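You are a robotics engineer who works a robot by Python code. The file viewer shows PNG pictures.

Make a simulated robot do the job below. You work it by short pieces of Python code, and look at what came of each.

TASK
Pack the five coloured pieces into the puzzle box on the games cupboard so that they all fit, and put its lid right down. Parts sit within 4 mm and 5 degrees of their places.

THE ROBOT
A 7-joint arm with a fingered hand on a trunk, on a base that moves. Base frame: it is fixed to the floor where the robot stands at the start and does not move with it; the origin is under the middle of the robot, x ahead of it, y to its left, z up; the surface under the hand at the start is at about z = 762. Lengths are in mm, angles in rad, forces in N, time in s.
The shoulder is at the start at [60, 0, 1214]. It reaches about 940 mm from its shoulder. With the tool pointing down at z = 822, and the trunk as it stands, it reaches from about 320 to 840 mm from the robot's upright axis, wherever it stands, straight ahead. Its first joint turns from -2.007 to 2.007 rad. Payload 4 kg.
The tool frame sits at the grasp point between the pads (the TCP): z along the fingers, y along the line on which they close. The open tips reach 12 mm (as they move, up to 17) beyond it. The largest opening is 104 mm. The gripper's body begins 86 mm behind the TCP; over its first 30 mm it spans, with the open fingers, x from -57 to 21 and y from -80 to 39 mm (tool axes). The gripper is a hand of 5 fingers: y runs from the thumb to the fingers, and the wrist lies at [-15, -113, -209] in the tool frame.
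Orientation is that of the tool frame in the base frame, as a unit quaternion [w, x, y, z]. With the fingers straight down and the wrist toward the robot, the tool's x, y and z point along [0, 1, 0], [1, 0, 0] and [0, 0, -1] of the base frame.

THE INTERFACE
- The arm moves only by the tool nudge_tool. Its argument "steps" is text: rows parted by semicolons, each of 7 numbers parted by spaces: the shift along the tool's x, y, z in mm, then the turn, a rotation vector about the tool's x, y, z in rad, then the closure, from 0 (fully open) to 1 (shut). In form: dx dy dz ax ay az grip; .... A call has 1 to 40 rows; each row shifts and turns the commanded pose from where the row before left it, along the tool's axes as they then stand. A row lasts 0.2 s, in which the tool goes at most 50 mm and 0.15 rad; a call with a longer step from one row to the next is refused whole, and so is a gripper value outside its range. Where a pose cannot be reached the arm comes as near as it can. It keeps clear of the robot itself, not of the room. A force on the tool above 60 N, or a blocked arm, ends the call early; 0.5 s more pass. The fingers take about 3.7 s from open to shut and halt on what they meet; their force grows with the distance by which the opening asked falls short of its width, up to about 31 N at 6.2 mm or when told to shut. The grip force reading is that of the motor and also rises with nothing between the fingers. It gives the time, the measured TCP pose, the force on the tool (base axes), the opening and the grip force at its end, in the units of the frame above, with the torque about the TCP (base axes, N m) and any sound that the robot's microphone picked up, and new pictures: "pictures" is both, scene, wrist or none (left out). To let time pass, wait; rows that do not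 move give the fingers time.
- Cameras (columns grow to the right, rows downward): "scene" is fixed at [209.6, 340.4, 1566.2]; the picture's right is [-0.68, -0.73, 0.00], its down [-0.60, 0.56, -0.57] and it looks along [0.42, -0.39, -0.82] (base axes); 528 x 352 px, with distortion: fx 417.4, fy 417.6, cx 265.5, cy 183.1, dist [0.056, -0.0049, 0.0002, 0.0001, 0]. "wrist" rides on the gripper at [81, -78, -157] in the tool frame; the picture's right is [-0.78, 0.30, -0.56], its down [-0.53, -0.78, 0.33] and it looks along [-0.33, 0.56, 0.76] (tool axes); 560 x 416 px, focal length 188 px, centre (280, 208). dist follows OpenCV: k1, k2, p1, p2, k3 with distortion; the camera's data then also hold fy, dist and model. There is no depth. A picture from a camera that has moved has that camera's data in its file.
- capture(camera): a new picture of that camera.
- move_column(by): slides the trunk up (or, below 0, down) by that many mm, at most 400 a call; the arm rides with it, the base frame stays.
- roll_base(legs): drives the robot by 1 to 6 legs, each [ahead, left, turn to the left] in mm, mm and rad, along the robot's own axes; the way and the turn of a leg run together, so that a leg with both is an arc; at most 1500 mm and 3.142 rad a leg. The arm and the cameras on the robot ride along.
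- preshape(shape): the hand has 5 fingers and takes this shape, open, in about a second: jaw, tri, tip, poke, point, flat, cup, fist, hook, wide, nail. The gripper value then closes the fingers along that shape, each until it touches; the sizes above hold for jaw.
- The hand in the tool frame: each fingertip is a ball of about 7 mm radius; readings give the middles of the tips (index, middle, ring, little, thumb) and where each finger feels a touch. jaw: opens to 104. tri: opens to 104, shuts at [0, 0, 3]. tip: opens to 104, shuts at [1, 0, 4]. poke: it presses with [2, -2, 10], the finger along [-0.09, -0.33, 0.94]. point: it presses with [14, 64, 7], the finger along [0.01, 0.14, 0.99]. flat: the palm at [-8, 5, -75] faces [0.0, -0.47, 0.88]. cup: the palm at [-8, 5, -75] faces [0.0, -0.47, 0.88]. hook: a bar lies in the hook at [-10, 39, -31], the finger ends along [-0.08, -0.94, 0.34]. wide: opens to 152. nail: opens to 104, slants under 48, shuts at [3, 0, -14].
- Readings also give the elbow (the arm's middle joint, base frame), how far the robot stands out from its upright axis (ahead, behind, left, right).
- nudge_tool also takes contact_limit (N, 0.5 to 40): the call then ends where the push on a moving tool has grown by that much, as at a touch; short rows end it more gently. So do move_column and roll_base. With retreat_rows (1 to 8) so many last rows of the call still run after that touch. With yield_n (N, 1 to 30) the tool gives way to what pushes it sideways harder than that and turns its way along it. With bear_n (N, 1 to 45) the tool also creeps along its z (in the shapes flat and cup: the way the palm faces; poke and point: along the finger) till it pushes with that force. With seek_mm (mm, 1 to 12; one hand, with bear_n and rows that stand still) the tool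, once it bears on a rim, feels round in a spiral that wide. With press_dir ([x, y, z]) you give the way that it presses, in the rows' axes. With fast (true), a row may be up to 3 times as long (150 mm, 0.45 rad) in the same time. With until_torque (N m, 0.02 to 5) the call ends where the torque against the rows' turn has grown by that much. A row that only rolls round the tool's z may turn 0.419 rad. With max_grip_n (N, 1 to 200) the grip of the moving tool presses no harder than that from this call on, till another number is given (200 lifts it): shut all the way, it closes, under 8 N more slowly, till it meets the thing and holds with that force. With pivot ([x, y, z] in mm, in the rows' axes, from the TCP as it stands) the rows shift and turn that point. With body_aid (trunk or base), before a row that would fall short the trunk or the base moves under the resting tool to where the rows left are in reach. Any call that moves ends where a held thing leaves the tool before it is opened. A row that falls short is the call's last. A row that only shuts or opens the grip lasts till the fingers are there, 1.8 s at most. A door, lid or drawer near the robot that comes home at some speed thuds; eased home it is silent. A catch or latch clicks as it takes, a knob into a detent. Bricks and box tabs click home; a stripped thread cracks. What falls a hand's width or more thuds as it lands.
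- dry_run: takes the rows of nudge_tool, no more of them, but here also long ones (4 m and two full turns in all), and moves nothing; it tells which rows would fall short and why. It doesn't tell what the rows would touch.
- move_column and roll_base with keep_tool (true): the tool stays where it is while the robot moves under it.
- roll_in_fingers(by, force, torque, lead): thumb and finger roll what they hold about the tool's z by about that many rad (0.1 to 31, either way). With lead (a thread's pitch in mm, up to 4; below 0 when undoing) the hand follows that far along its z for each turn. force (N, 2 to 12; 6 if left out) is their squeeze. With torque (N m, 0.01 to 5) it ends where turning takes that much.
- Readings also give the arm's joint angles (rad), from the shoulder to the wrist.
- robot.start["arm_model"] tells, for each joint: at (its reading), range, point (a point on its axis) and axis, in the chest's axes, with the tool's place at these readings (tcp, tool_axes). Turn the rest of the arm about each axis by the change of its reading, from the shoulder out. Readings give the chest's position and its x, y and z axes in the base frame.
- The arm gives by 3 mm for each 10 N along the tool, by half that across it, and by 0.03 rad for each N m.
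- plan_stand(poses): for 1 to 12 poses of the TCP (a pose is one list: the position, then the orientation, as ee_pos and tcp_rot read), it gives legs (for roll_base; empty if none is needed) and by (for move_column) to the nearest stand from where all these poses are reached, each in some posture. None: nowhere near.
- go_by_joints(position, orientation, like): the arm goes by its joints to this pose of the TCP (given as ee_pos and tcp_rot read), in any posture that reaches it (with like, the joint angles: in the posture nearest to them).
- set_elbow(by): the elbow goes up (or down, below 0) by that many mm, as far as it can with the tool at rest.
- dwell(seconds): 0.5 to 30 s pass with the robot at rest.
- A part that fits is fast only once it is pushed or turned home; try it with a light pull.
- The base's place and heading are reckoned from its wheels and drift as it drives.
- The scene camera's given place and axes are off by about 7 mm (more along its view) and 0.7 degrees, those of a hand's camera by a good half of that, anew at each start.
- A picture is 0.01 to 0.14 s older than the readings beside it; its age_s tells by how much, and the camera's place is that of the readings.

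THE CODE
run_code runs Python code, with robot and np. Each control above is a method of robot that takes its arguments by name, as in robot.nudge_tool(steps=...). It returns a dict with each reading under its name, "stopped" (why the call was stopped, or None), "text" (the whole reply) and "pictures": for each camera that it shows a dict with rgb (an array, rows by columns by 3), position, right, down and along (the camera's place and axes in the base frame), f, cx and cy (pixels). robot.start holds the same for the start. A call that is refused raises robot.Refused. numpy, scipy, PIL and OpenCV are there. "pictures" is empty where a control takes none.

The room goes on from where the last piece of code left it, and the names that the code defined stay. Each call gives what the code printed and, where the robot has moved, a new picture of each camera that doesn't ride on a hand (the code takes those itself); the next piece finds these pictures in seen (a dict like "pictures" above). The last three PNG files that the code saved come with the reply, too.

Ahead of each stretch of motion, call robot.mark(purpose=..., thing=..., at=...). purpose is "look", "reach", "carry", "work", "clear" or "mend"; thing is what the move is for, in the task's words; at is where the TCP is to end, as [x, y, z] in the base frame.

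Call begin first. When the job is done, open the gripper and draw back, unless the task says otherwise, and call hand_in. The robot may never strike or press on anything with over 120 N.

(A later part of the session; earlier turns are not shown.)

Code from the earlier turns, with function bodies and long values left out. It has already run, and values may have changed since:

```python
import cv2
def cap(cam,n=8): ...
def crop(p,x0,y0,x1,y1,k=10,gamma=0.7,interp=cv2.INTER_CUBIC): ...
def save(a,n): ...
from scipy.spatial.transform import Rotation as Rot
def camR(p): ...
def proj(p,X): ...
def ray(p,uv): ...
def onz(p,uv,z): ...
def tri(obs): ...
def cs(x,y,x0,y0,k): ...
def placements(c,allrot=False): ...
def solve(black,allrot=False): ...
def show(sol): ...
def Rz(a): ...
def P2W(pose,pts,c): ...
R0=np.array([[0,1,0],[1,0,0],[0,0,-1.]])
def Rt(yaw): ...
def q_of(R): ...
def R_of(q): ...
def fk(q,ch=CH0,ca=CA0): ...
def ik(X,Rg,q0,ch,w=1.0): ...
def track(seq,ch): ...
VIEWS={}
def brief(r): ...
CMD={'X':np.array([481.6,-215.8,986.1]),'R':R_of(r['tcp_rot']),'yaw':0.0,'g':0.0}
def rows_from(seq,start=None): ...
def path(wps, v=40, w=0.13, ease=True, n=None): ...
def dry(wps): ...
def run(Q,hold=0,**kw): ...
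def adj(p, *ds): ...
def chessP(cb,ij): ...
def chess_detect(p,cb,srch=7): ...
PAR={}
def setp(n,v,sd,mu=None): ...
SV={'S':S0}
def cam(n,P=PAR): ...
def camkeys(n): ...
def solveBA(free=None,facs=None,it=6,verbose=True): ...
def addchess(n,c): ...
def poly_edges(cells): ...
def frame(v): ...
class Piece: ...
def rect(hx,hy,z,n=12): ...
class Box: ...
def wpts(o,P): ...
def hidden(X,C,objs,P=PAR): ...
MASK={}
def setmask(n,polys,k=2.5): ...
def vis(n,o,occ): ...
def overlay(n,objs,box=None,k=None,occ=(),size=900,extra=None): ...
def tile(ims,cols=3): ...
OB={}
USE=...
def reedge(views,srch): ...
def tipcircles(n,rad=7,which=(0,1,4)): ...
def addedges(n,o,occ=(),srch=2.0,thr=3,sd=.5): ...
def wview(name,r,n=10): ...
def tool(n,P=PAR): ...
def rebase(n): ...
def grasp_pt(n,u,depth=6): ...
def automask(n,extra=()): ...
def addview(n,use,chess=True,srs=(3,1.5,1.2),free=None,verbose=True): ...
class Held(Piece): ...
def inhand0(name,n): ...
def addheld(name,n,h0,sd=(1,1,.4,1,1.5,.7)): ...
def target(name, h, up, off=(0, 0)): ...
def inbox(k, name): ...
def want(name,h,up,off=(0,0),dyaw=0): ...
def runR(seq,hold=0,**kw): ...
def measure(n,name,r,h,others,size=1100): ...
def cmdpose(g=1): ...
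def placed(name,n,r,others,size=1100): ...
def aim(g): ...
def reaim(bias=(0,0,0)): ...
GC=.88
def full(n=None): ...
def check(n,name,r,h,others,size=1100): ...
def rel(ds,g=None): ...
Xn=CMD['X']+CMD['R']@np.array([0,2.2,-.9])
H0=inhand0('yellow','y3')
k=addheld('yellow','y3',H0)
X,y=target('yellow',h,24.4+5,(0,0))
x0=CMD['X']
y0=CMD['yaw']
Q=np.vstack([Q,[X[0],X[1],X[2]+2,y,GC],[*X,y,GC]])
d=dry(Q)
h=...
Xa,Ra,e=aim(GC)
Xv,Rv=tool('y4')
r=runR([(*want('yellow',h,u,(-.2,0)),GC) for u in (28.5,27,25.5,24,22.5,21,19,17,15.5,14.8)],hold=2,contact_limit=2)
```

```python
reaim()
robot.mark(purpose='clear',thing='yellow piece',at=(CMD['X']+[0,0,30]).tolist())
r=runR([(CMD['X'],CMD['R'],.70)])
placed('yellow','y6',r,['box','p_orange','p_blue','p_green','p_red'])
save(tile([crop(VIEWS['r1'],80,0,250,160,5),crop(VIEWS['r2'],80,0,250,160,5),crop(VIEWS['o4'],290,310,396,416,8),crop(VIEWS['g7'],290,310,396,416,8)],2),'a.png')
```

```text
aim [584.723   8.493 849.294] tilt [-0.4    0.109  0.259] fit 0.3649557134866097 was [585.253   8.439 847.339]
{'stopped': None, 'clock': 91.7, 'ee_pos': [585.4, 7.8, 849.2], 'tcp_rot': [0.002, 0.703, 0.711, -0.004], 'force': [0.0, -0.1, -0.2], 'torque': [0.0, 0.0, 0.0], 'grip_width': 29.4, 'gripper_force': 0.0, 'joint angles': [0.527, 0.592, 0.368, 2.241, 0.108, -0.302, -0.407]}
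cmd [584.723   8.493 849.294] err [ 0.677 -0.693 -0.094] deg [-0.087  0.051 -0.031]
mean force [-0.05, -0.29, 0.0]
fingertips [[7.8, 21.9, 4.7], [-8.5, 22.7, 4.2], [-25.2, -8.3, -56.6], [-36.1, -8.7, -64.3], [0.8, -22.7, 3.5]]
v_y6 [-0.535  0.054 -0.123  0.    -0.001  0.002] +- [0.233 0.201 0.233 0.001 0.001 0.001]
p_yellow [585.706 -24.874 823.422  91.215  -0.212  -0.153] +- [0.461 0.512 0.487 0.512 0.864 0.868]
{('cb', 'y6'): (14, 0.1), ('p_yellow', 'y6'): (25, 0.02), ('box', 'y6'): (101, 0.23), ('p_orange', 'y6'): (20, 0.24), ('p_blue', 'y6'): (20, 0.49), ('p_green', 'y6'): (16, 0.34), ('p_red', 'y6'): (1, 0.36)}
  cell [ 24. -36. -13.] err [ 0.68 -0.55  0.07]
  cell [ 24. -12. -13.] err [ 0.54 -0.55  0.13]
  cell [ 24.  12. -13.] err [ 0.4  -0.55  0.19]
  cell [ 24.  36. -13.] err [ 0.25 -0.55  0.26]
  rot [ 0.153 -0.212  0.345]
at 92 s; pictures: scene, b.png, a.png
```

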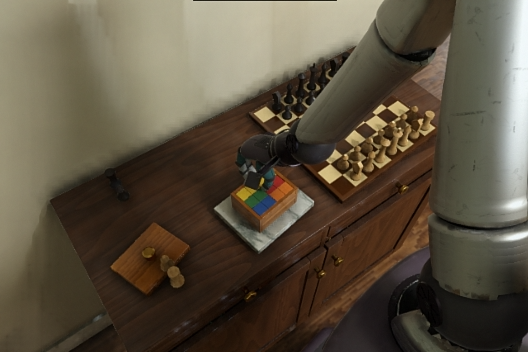

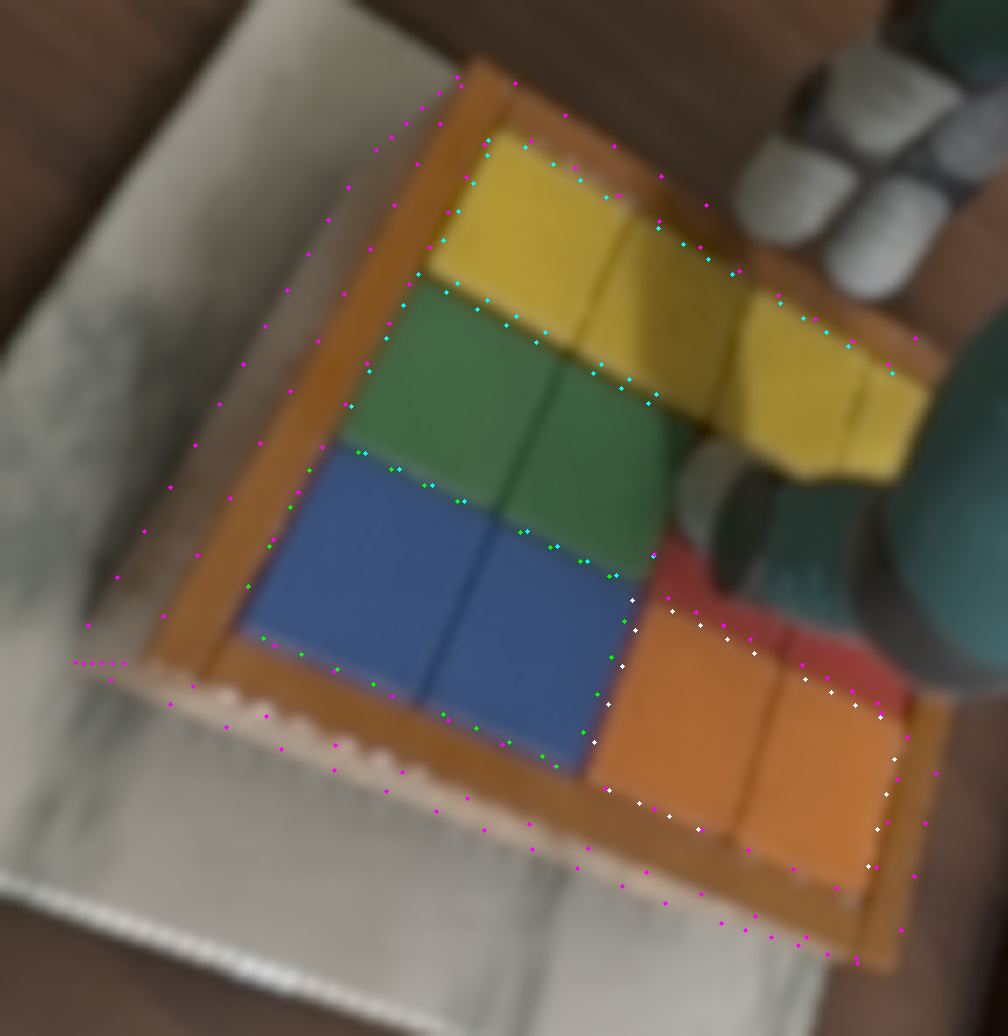

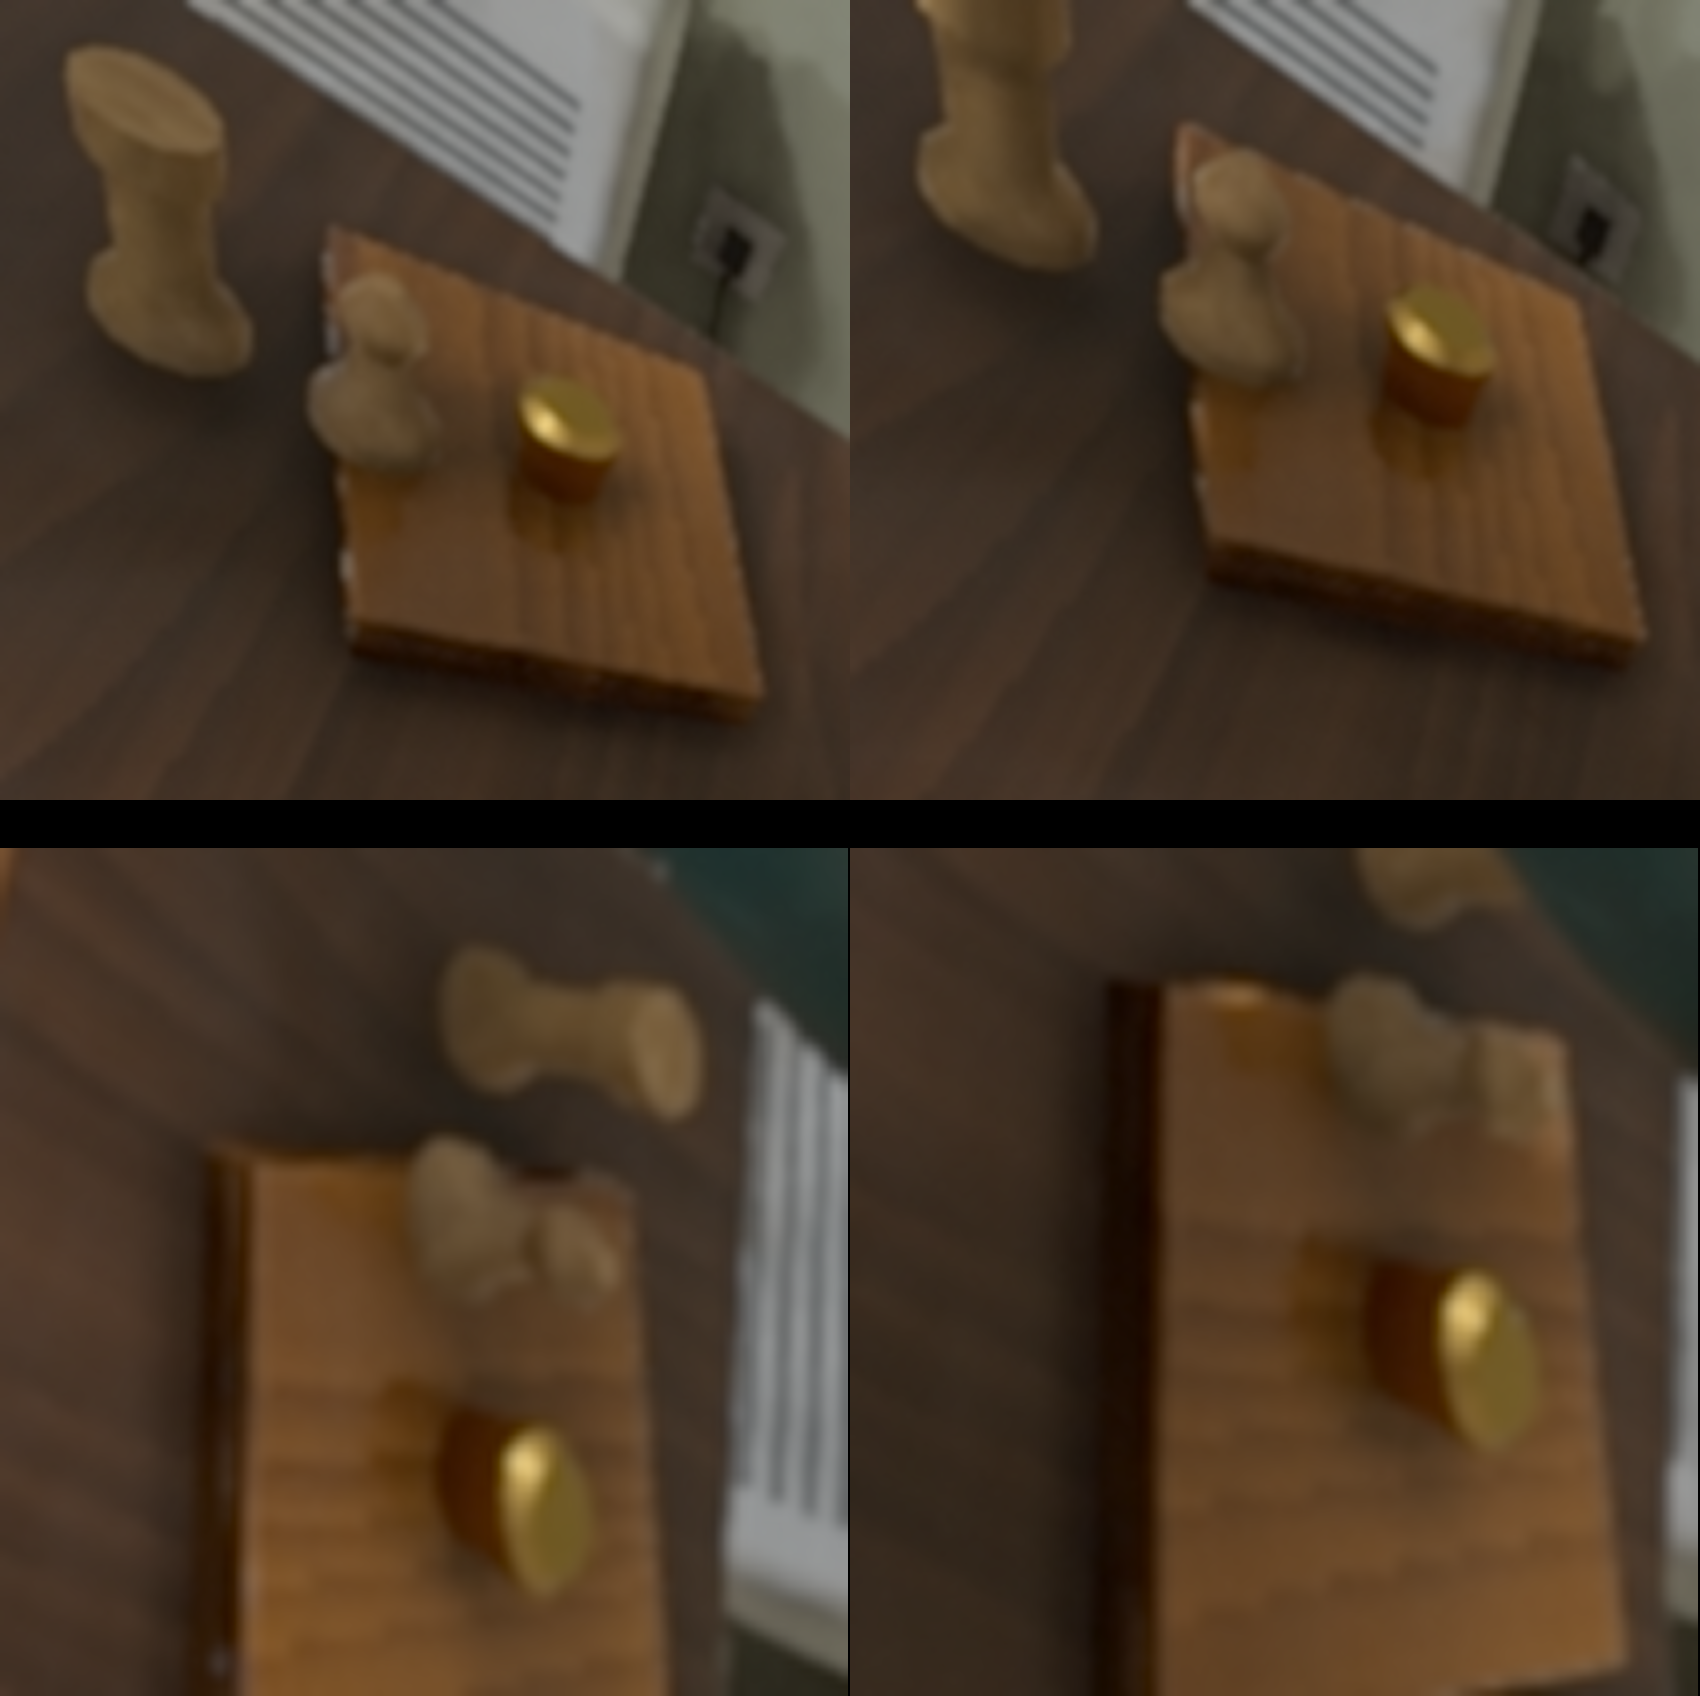

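```python
def circ(r_,z,n=20):
    a=np.linspace(0,2*np.pi,n,endpoint=False); return np.c_[r_*np.cos(a),r_*np.sin(a),np.full(n,z)],np.c_[-np.sin(a),np.cos(a),np.zeros(n)]
class Lid:
    def __init__(s,key,view=None): s.key=key; s.view=view; s.keys=[key,'ldim']; s.T=s.geo(PAR)[1]
    def fr(s,P):
        t,Rp=frame(P[s.key])
        if s.view is None: return t,Rp
        X,R=tool(s.view,P); U=R@R0.T; return X+U@t,U@Rp
    def geo(s,P):
        Lx,Ly,H,kr,kh=P['ldim']; a=[rect(Lx/2,Ly/2,0),rect(Lx/2,Ly/2,-H),circ(kr,kh),circ(kr,0)]
        return np.vstack([b[0] for b in a]),np.vstack([b[1] for b in a])
    def loc(s,P): return s.geo(P)[0]
    def boxes(s,P):
        Lx,Ly,H,kr,kh=P['ldim']
        return [(np.array([-Lx/2,-Ly/2,-H]),np.array([Lx/2,Ly/2,0]))]+[(np.array([-kr*np.cos(a),-kr*np.sin(a),0]),np.array([kr*np.cos(a),kr*np.sin(a),kh])) for a in (.26,.52,.785,1.05,1.31)]
T3=lambda sc,r1,o4:tri([(cam('S'),cs(*sc,100,210,12)),(cam('r1'),cs(*r1,80,0,5)),(cam('o4'),cs(o4[0],o4[1]-848,290,310,8))])
print('pawn head',T3((783,588),(383,318),(578,1257)))
print('pawn base',T3((808,665),(373,420),(460,1220)))
print('rook top',T3((882,742),(145,100),(667,1052)))
print('rook base',T3((927,855),(168,318),(487,1020)))
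print('knob top',T3((585,510),(569,420),(546,1510)))
LC=np.array([tri([(cam('S'),cs(*a,100,210,12)),(cam('r1'),cs(*b,80,0,5))])[0] for a,b in zip([(648,138),(1082,435),(565,1012),(118,685)],[(766,697),(350,620),(328,226),(703,372)])]); print(LC)
setp('ldim',[100,123,13,11,16],[5,5,5,3,5]); setp('lid',[*LC.mean(0),12],[10,10,10,10]); OB['lid']=Lid('lid')
LV=['S','a0','r1','r2','o4','g7','g1','g2']
for sr in (4,2.5,1.5):
    for n in LV: addedges(n,OB['lid'],[],sr)
    solveBA(free=['lid','ldim'],it=4,verbose=sr<2)
save(tile([overlay(n,[OB['lid']],size=800) for n in ('S','r1','g7','g1')],2),'a.png')
```

```text
pawn head (array([589.738, 245.31 , 808.494]), [array([-0.2, -0.1]), array([-0.1, -0.4]), array([-0.3, -0.3])])
pawn base (array([589.54 , 246.524, 779.786]), [array([0.1, 0. ]), array([ 0.5, -0. ]), array([-0.1, -0.3])])
rook top (array([550.405, 250.854, 823.616]), [array([-0., -0.]), array([0.4, 0.3]), array([ 0.1, -0.2])])
rook base (array([550.271, 251.441, 778.548]), [array([ 0.1, -0. ]), array([0.9, 0. ]), array([-0.1, -0.4])])
knob top (array([629.687, 259.012, 794.813]), [array([0., 0.]), array([ 0.3, -0. ]), array([-0.1, -0.3])])
[[691.195 209.042 778.207]
 [594.23  188.086 776.163]
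 [569.209 308.053 776.81 ]
 [665.212 329.973 777.295]]
lid [629.78  258.599 777.677  12.324] +- [0.047 0.066 0.097 0.075]
ldim [ 97.968 121.806   7.368  11.261  18.075] +- [0.113 0.125 0.33  0.069 0.157]
{('lid', 'S'): (101, 0.27), ('lid', 'a0'): (70, 0.21), ('lid', 'r1'): (83, 0.18), ('lid', 'r2'): (82, 0.28), ('lid', 'o4'): (71, 0.39), ('lid', 'g7'): (70, 0.22), ('lid', 'g1'): (45, 0.22), ('lid', 'g2'): (46, 0.38)}
at 92 s; pictures: a.png
```

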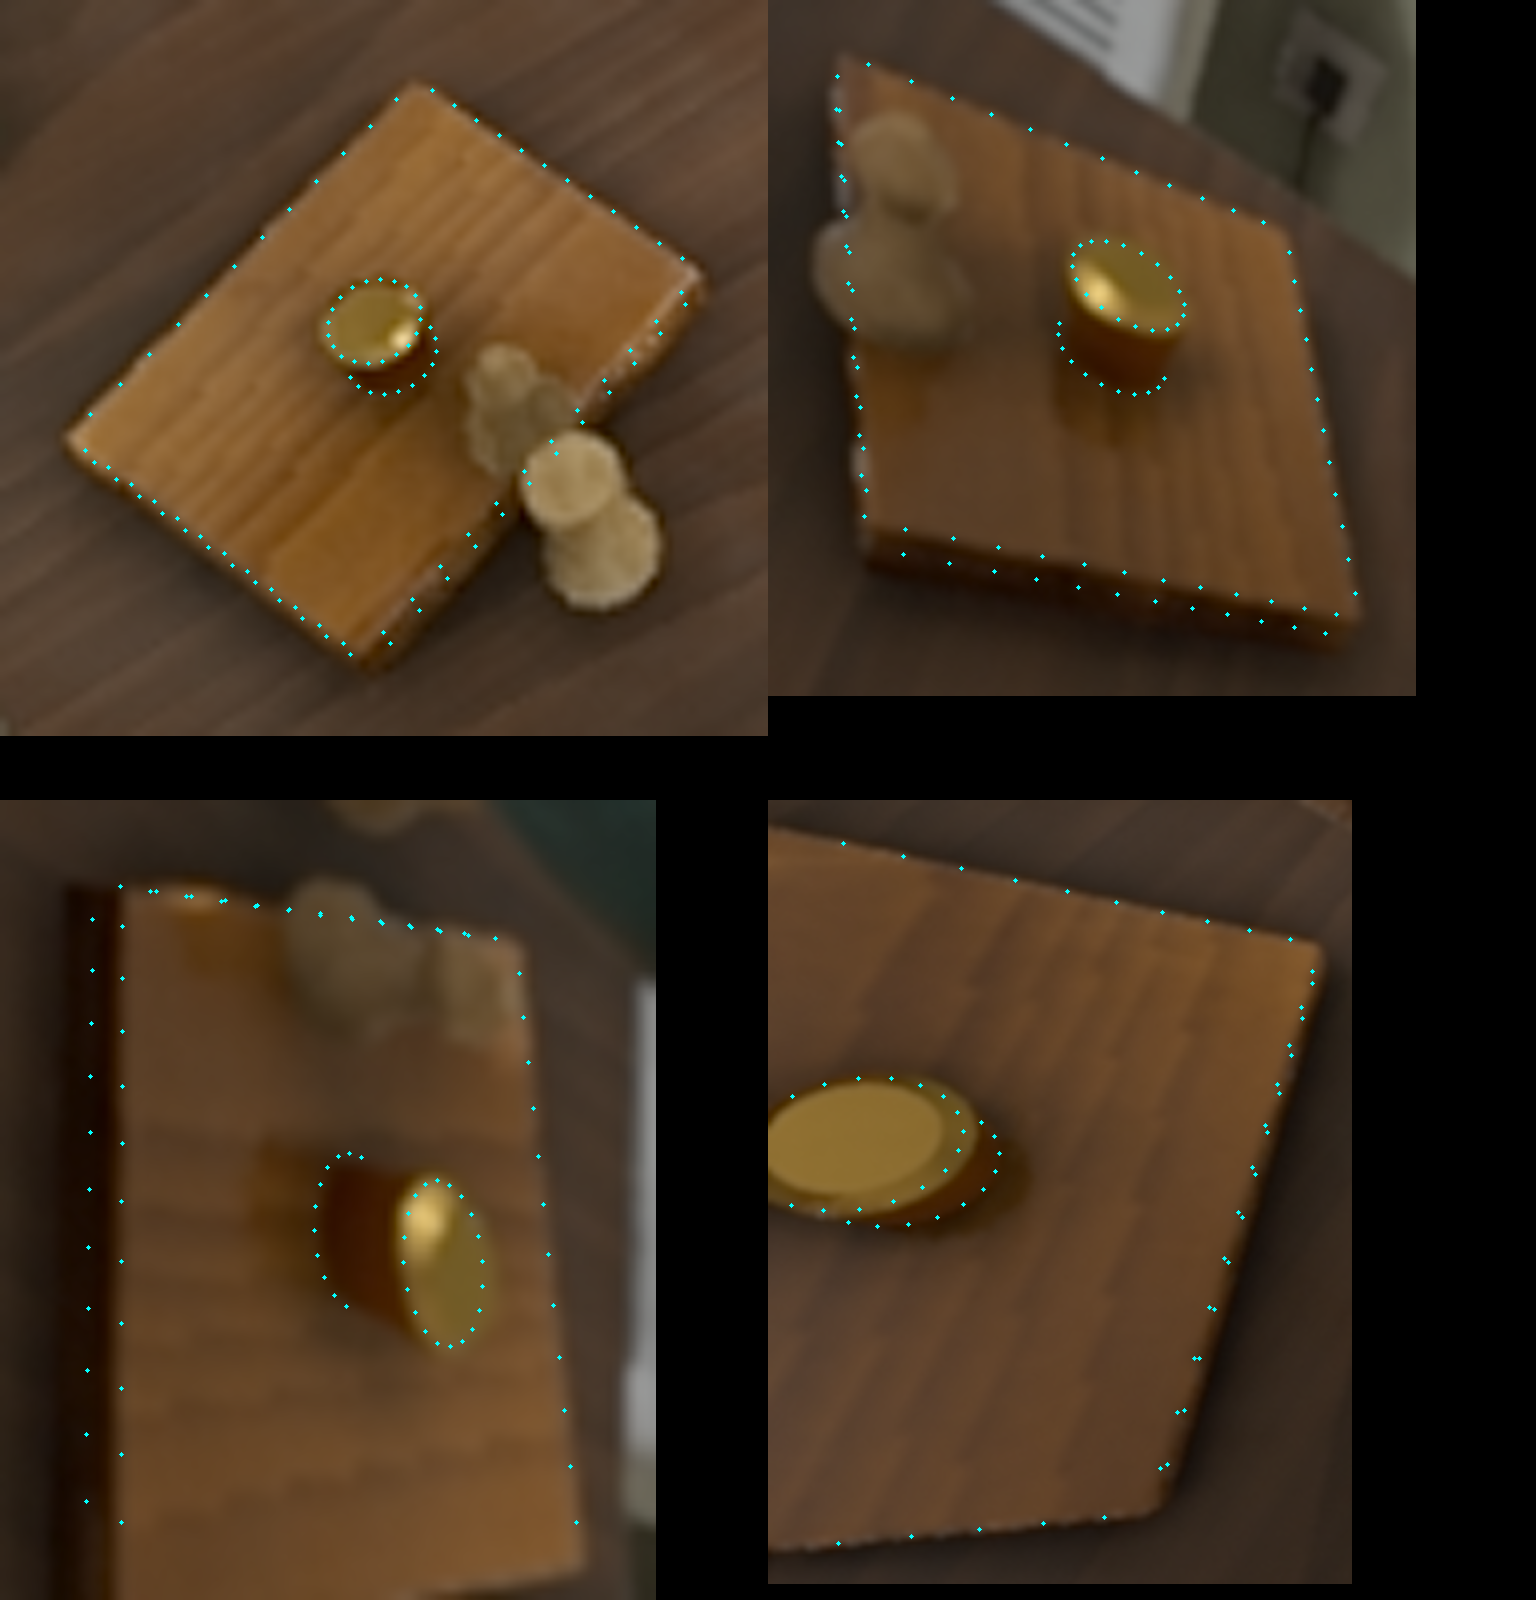

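```python
U=lambda a,k:np.array(a)/k-.5
print('board rook top',tri([(cam('S'),U((1287,345),3)),(cam('a2'),U((788,800),2.5)),(cam('o1'),U((830,905),2.5))]))
print('board pawn head',tri([(cam('S'),U((1243,327),3)),(cam('a2'),U((788,748),2.5)),(cam('o1'),U((750,876),2.5))]))
print('board top',PAR['cb'][2])
class Slab:
    def __init__(s,key): s.key=key; s.keys=[key,'sdim']; s.T=rect(1,1,0,20)[1]
    def fr(s,P): return frame(P[s.key])
    def loc(s,P): return rect(P['sdim'][0]/2,P['sdim'][1]/2,0,20)[0]
    def boxes(s,P): return []
C=onz(cam('S'),[cs(*a,205,150,10) for a in [(85,585),(535,1015),(1092,510)]],782.7); print(C)
setp('sdim',[np.linalg.norm(C[0]-C[1]),np.linalg.norm(C[1]-C[2])],[5,5]); setp('slab',[*(C[0]+C[2])/2,.9],[5,5,5,3]); OB['slab']=Slab('slab')
SLV=['S','a1','a2','o4','o5','o7','b4','g4','g5','r1','r2','r4','r6','y4','y6']
for sr in (3,2,1.2):
    for n in SLV: addedges(n,OB['slab'],[OB[a] for a in USE[n] if a=='box' or a.startswith('h_')],sr,thr=8)
    solveBA(free=['slab','sdim'],it=3,verbose=sr<2)
full(); print(PAR['slab'],PAR['sdim'],PAR['lid'],PAR['ldim'])
save(tile([overlay(n,[OB['slab']],size=700,occ=[OB['box']]) for n in ('S','o4','r4','y6')],2),'a.png')
```

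```text
board rook top (array([ 459.226, -432.883,  821.639]), [array([ 0.6, -0.3]), array([-0.4, -0.4]), array([-0.3,  0.2])])
board pawn head (array([ 499.635, -436.092,  808.44 ]), [array([0.2, 0.1]), array([ 0. , -0.3]), array([-0.1,  0.1])])
board top 778.0556824191824
[[628.175  98.541 782.7  ]
 [487.722  95.846 782.7  ]
 [493.452 -74.429 782.7  ]]
slab [560.302  11.198 781.2     0.954] +- [0.036 0.038 0.121 0.036]
sdim [139.833 169.322] +- [0.073 0.079]
{('slab', 'S'): (60, 0.1), ('slab', 'a1'): (71, 0.11), ('slab', 'a2'): (46, 0.15), ('slab', 'o4'): (51, 0.12), ('slab', 'o5'): (48, 0.09), ('slab', 'o7'): (49, 0.1), ('slab', 'b4'): (45, 0.23), ('slab', 'g4'): (47, 0.19), ('slab', 'g5'): (48, 0.2), ('slab', 'r1'): (32, 0.19), ('slab', 'r2'): (31, 0.21), ('slab', 'r4'): (48, 0.13), ('slab', 'r6'): (48, 0.13), ('slab', 'y4'): (47, 0.19), ('slab', 'y6'): (47, 0.2)}
M [-2.006 -0.727 -1.283 -0.     0.004 -0.002] box [560.45   11.298 835.707   0.883] [73.035 97.215  6.818 53.486] [24.014  0.398] [761.889]
[560.284  11.207 780.766   0.957] [139.855 169.394] [629.87  258.695 777.115  12.288] [ 98.298 121.793   7.423  11.36   18.112]
at 92 s; pictures: a.png
```

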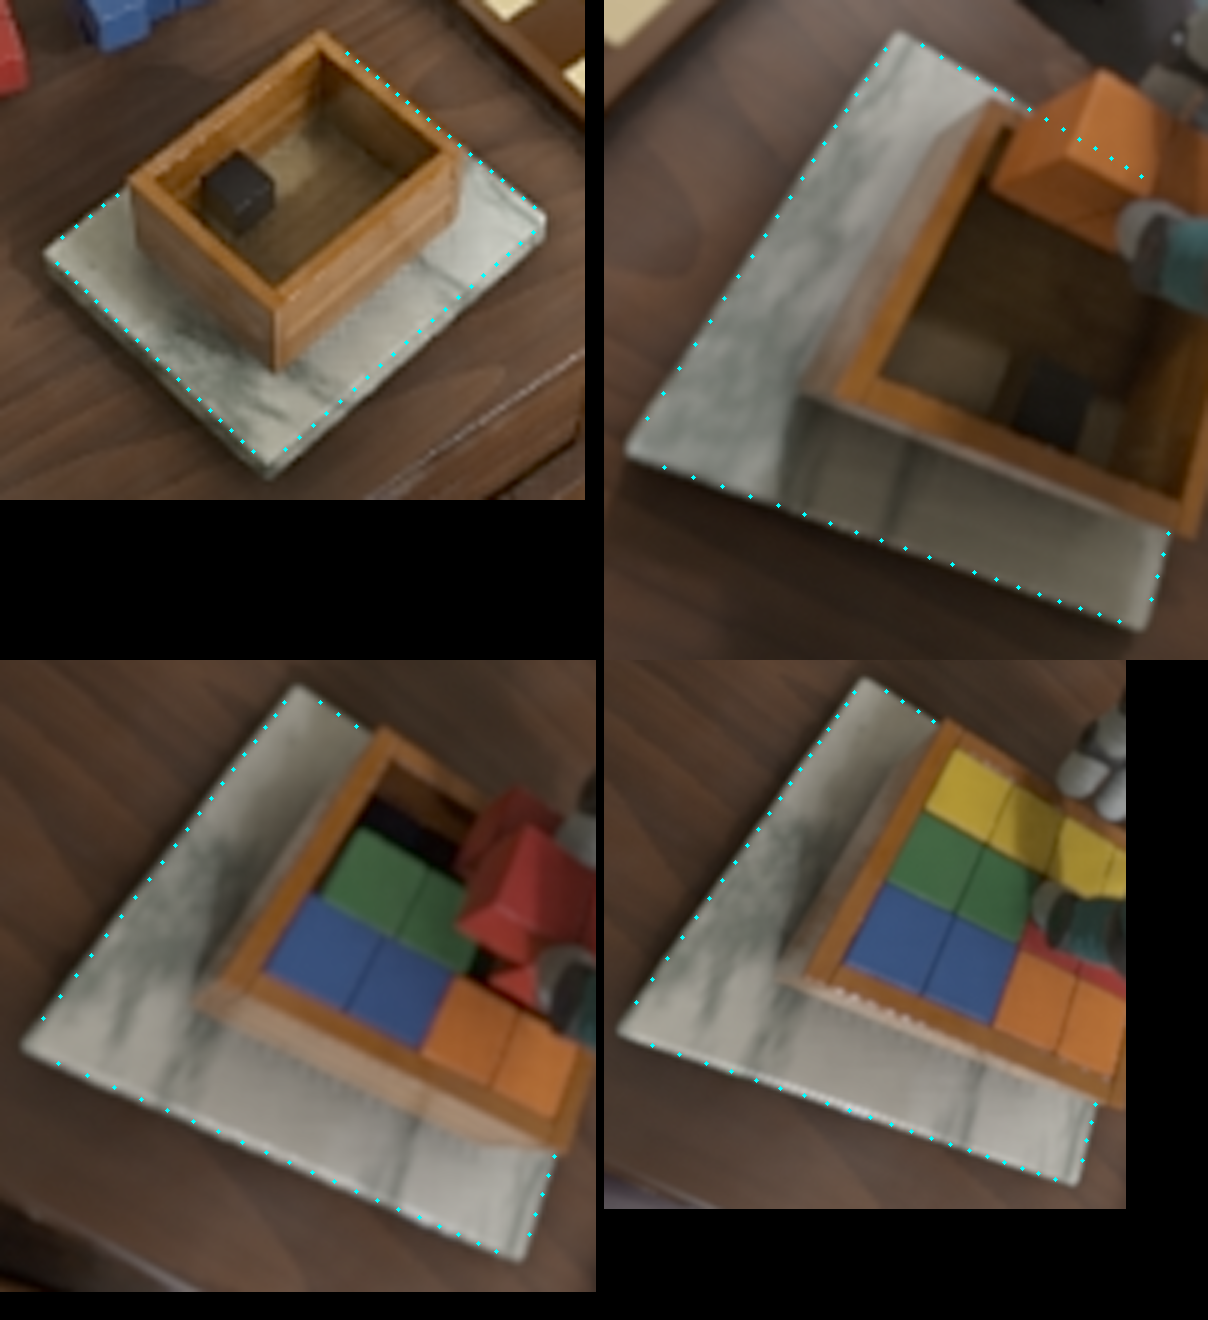

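```python
yw=95; g=PAR['lid'][:3]+[0,0,14.5]+Rt(yw)@[0,-.7,0]; print(g)
x0=CMD['X']; y0=CMD['yaw']
Q=path([(x0[0]+2,x0[1]+5,x0[2]+20,y0+2,.69),(620,140,885,55,.64),(g[0],g[1]-6,g[2]+62,yw-2,.6),(g[0],g[1],g[2]+29,yw,.6)],v=34,w=.14)
Q=np.vstack([Q,[g[0],g[1],g[2]+24,yw,.6]]); print(Q)
d=dry(list(Q)+[(*g,yw,.6),(g[0]+30,g[1]+6,g[2],yw,.6),(g[0]+30,g[1],880,yw,.6),(560,11,880,83,.6),(560,11,855,83,.6)]); print(d)
if d.startswith('every'):
    robot.mark(purpose='reach',thing='lid',at=g.tolist())
    r=run(Q); wview('l1',r); addview('l1',['lid'],chess=False,srs=(4,2,1.2))
    print(PAR['v_l1'],tool('l1')[0]-CMD['X'])
    save(overlay('l1',[OB[a] for a in USE['l1']],box=(0,0,560,416),k=3),'b.png')
    SV['S5']=cap('scene',12); save(crop(SV['S5'],228,160,302,234,13),'c.png')
```

```text
[629.931 257.997 791.615]
[[585.576  10.512 860.312   1.483   0.695]
 [589.3    20.75  872.655   5.667   0.683]
 [595.534  39.461 877.844  13.617   0.672]
 [601.253  58.029 880.847  21.567   0.665]
 [606.556  76.744 882.771  29.517   0.659]
 [611.425  95.777 883.999  37.467   0.654]
 [615.767 115.318 884.709  45.417   0.648]
 [619.382 135.671 884.992  53.367   0.642]
 [622.144 157.449 884.233  61.317   0.633]
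 [624.555 180.446 881.505  69.267   0.624]
 [626.729 204.098 876.861  77.217   0.615]
 [628.648 228.156 869.445  85.167   0.606]
 [629.931 252.002 853.609  93.001   0.6  ]
 [629.931 256.873 831.79   94.629   0.6  ]
 [629.931 257.997 820.615  95.      0.6  ]
 [629.931 257.997 815.615  95.      0.6  ]]
every row is in reach
fingertips at the last pose, as now bent (base frame): [[555.0, 34.0, 849.0], [572.0, 33.0, 850.0], [584.0, 2.0, 911.0], [595.0, -2.0, 918.0], [558.0, -12.0, 851.0]]
{'stopped': None, 'clock': 95.5, 'ee_pos': [629.2, 257.9, 815.3], 'tcp_rot': [0.001, -0.044, 0.999, 0.001], 'force': [0.1, 0.4, -0.5], 'torque': [0.02, -0.02, -0.04], 'grip_width': 38.2, 'gripper_force': 0.0, 'joint angles': [0.469, 1.255, 1.026, 1.581, -0.513, 0.654, -1.213]}
cmd [629.931 257.997 815.615] err [-0.731 -0.097 -0.315] deg [ 0.119 -0.109  0.044]
v_l1 [-0.052 -0.76   0.391  0.001  0.     0.001] +- [0.316 0.331 0.36  0.001 0.001 0.001]
{('lid', 'l1'): (66, 0.24)}
[-0.052 -0.76   0.391  0.001  0.     0.001] [ 0.012  0.721 -2.317]
at 96 s; pictures: scene, b.png, c.png
```

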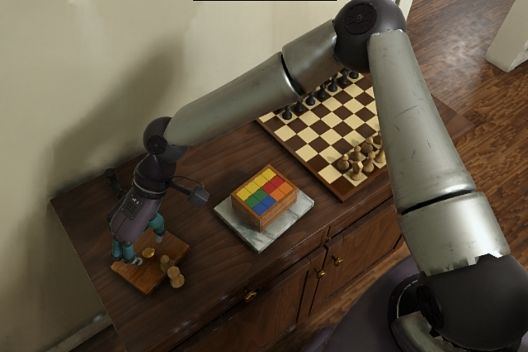

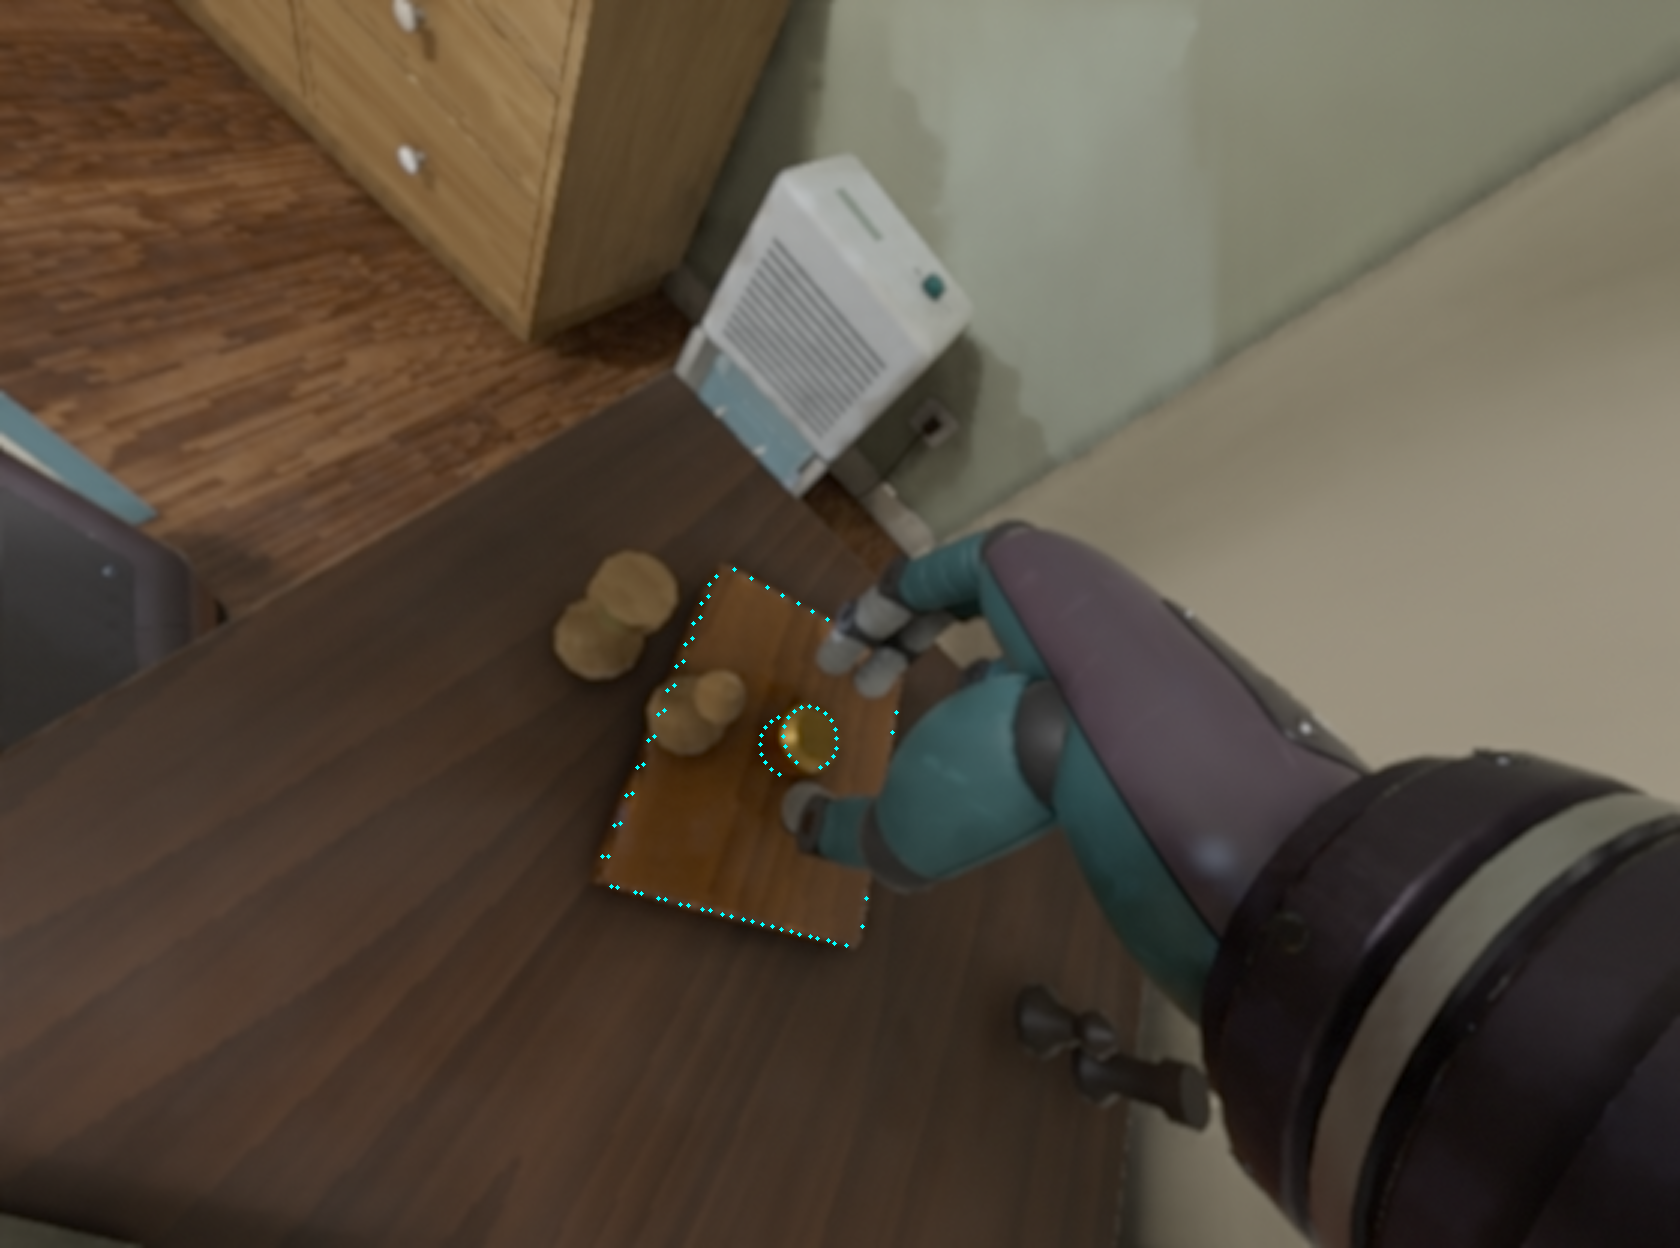

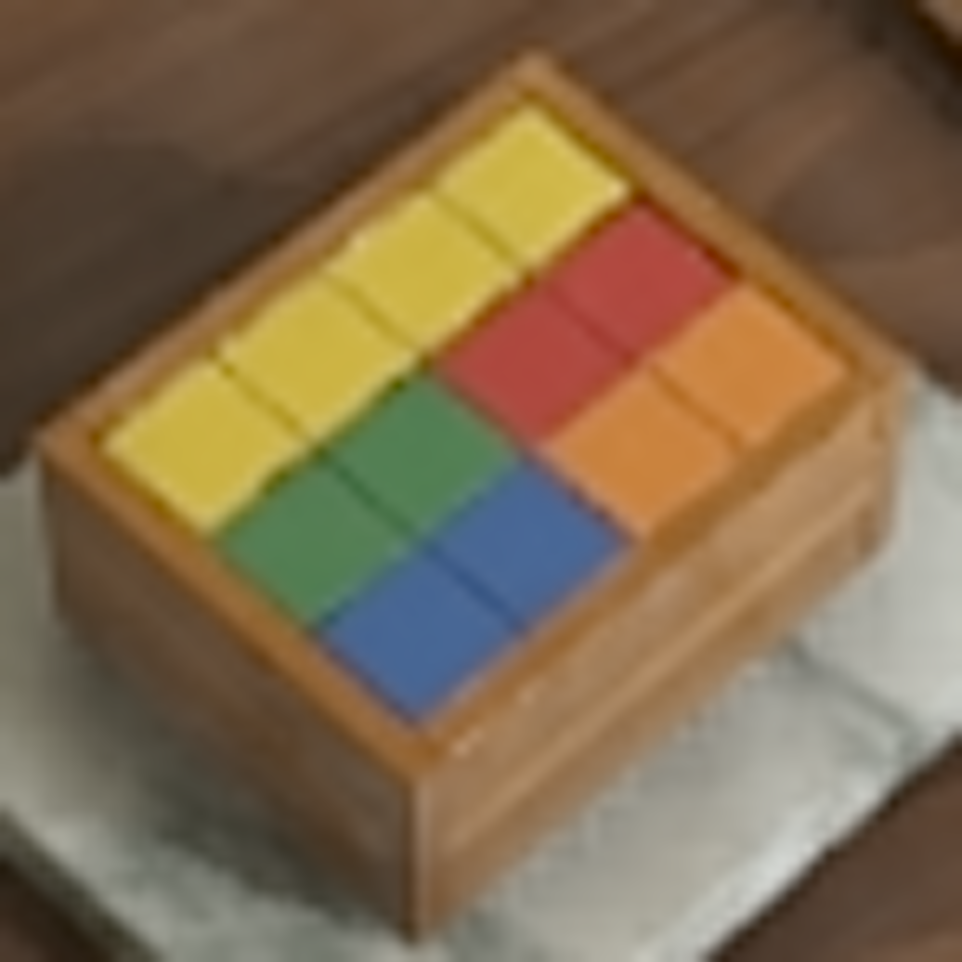

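```python
PAR['ldim'][2]=15.1
addview('l1',['lid'],chess=False,srs=(2,1.2))
e=tool('l1')[0]-CMD['X']; print(e); CMD['X']=CMD['X']+e*.7
Q=path([(g[0],g[1],g[2]+10,yw,.64),(*g,yw,.66)],v=12)
r=run(Q); wview('l2',r); addview('l2',['lid'],chess=False)
H0=inhand0('lid','l2'); print(H0, tool('l2')[0]-g)
def heldlid(n,h0,sd): setp('h_'+n,h0,sd); OB['h_'+n]=Lid('h_'+n,n); return 'h_'+n
if abs(tool('l2')[0]-g).max()<2.2:
    r=runR([(CMD['X'],CMD['R'],.92)],max_grip_n=15)
    wview('l3',r); PAR['v_l3']=PAR['v_l2'].copy(); k=heldlid('l3',H0,(1,1,.4,2,1,1)); addview('l3',[k],chess=False,free=[k]); h=PAR[k].copy()
    save(overlay('l3',[OB[k]],size=1200),'b.png')
```

```text
v_l1 [-0.063 -0.796  0.159  0.001 -0.     0.   ] +- [0.318 0.332 0.363 0.001 0.001 0.001]
{('lid', 'l1'): (64, 0.25)}
[-0.113  0.588 -2.159]
{'stopped': None, 'clock': 96.7, 'ee_pos': [630.2, 256.2, 792.8], 'tcp_rot': [0.001, -0.044, 0.999, 0.001], 'force': [0.2, -0.3, 0.4], 'torque': [-0.01, 0.01, 0.0], 'grip_width': 33.4, 'gripper_force': 0.2, 'joint angles': [0.457, 1.295, 1.0, 1.566, -0.529, 0.628, -1.232]}
cmd [629.931 257.997 791.615] err [ 0.269 -1.797  1.185] deg [ 0.119 -0.109  0.044]
v_l2 [-0.374  0.198  0.341 -0.    -0.001 -0.   ] +- [0.298 0.306 0.349 0.001 0.001 0.001]
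{('lid', 'l2'): (65, 0.24)}
[  0.308  -0.19  -14.739 -82.693  -0.047  -0.042] [-0.211  0.364  0.239]
{'stopped': None, 'clock': 98.6, 'ee_pos': [630.1, 257.3, 792.3], 'tcp_rot': [0.0, -0.044, 0.999, 0.002], 'force': [-1.0, 1.2, 0.0], 'torque': [0.04, 0.02, -0.02], 'grip_width': 12.9, 'gripper_force': 10.2, 'joint angles': [0.457, 1.297, 1.0, 1.566, -0.529, 0.628, -1.232]}
cmd [629.931 257.997 791.615] err [ 0.169 -0.697  0.685] deg [0.229 0.01  0.044]
mean force [-0.38, 1.16, 0.0]
fingertips [[8.4, 12.8, 5.0], [-9.1, 14.2, 3.8], [-25.1, -5.8, -63.9], [-36.8, -5.5, -68.5], [0.7, -16.0, 2.9]]
touch [[5.2, 9.3, 3.5], [-6.7, 10.1, 4.4], None, None, [0.1, -11.6, 3.0]]
h_l3 [ -0.622  -1.13  -14.627 -83.069   1.007  -0.438] +- [0.11  0.208 0.302 0.178 0.409 0.516]
{('h_l3', 'l3'): (52, 0.19)}
at 99 s; pictures: scene, b.png
```

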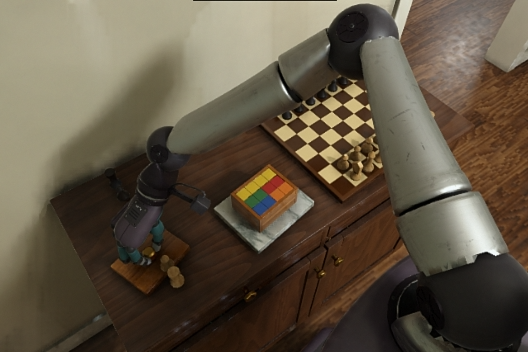

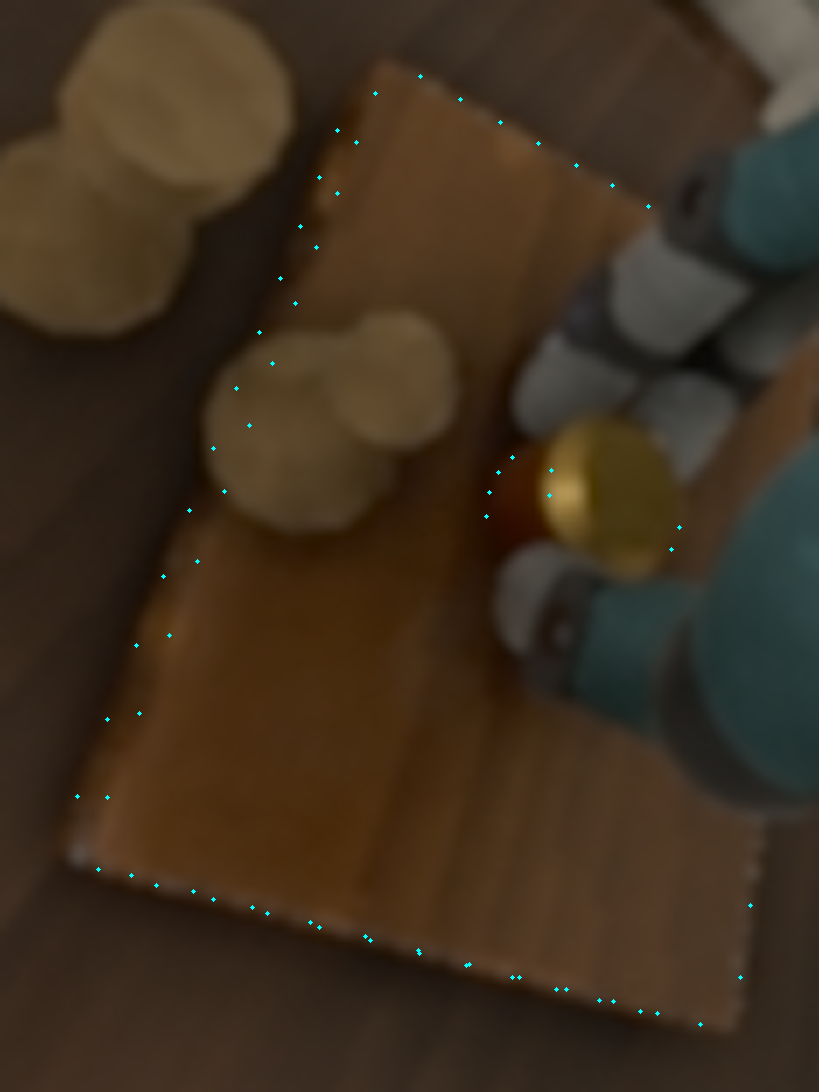

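```python
dv=Rz(12.3)@np.array([1.,0,0])
robot.mark(purpose='carry',thing='lid',at=[float(PAR['box'][0]),float(PAR['box'][1]),857.0])
r=runR([(CMD['X']+dv*u,CMD['R'],1.0) for u in (1.5,5,10,15,20,25,29.5,32)],hold=2,contact_limit=5,max_grip_n=15)
wview('l4',r); k=heldlid('l4',h,(1,1,.4,2,1,1)); addview('l4',[k],chess=False,free=[k]); h=PAR[k].copy()
save(overlay('l4',[OB[k]],box=(130,150,330,330),k=6,extra=np.array([[589.7,245.3,808.5],[550.4,250.9,823.6]])),'b.png')
save(crop(cap('scene',6),100,200,205,305,10),'c.png')
```

```text
{'stopped': None, 'clock': 100.8, 'ee_pos': [663.5, 264.9, 792.1], 'tcp_rot': [0.001, -0.044, 0.999, 0.002], 'force': [-1.4, 1.0, 0.2], 'torque': [0.06, -0.01, -0.01], 'grip_width': 12.0, 'gripper_force': 14.4, 'joint angles': [0.407, 1.335, 1.011, 1.428, -0.513, 0.705, -1.262]}
cmd [661.196 264.814 791.615] err [2.304 0.086 0.485] deg [ 0.234 -0.104  0.044]
mean force [-0.38, -0.06, -0.16]
fingertips [[8.4, 12.8, 5.0], [-7.8, 13.6, 3.7], [-25.2, -4.8, -65.5], [-36.7, -4.5, -69.7], [0.7, -16.0, 2.9]]
touch [[7.2, 8.8, 3.8], [-7.1, 10.3, 3.6], None, None, [0.2, -10.7, 3.1]]
h_l4 [ -0.676  -0.985 -14.682 -82.754   0.876  -1.02 ] +- [0.109 0.166 0.303 0.167 0.402 0.474]
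{('h_l4', 'l4'): (55, 0.2)}
at 101 s; pictures: scene, b.png, c.png
```

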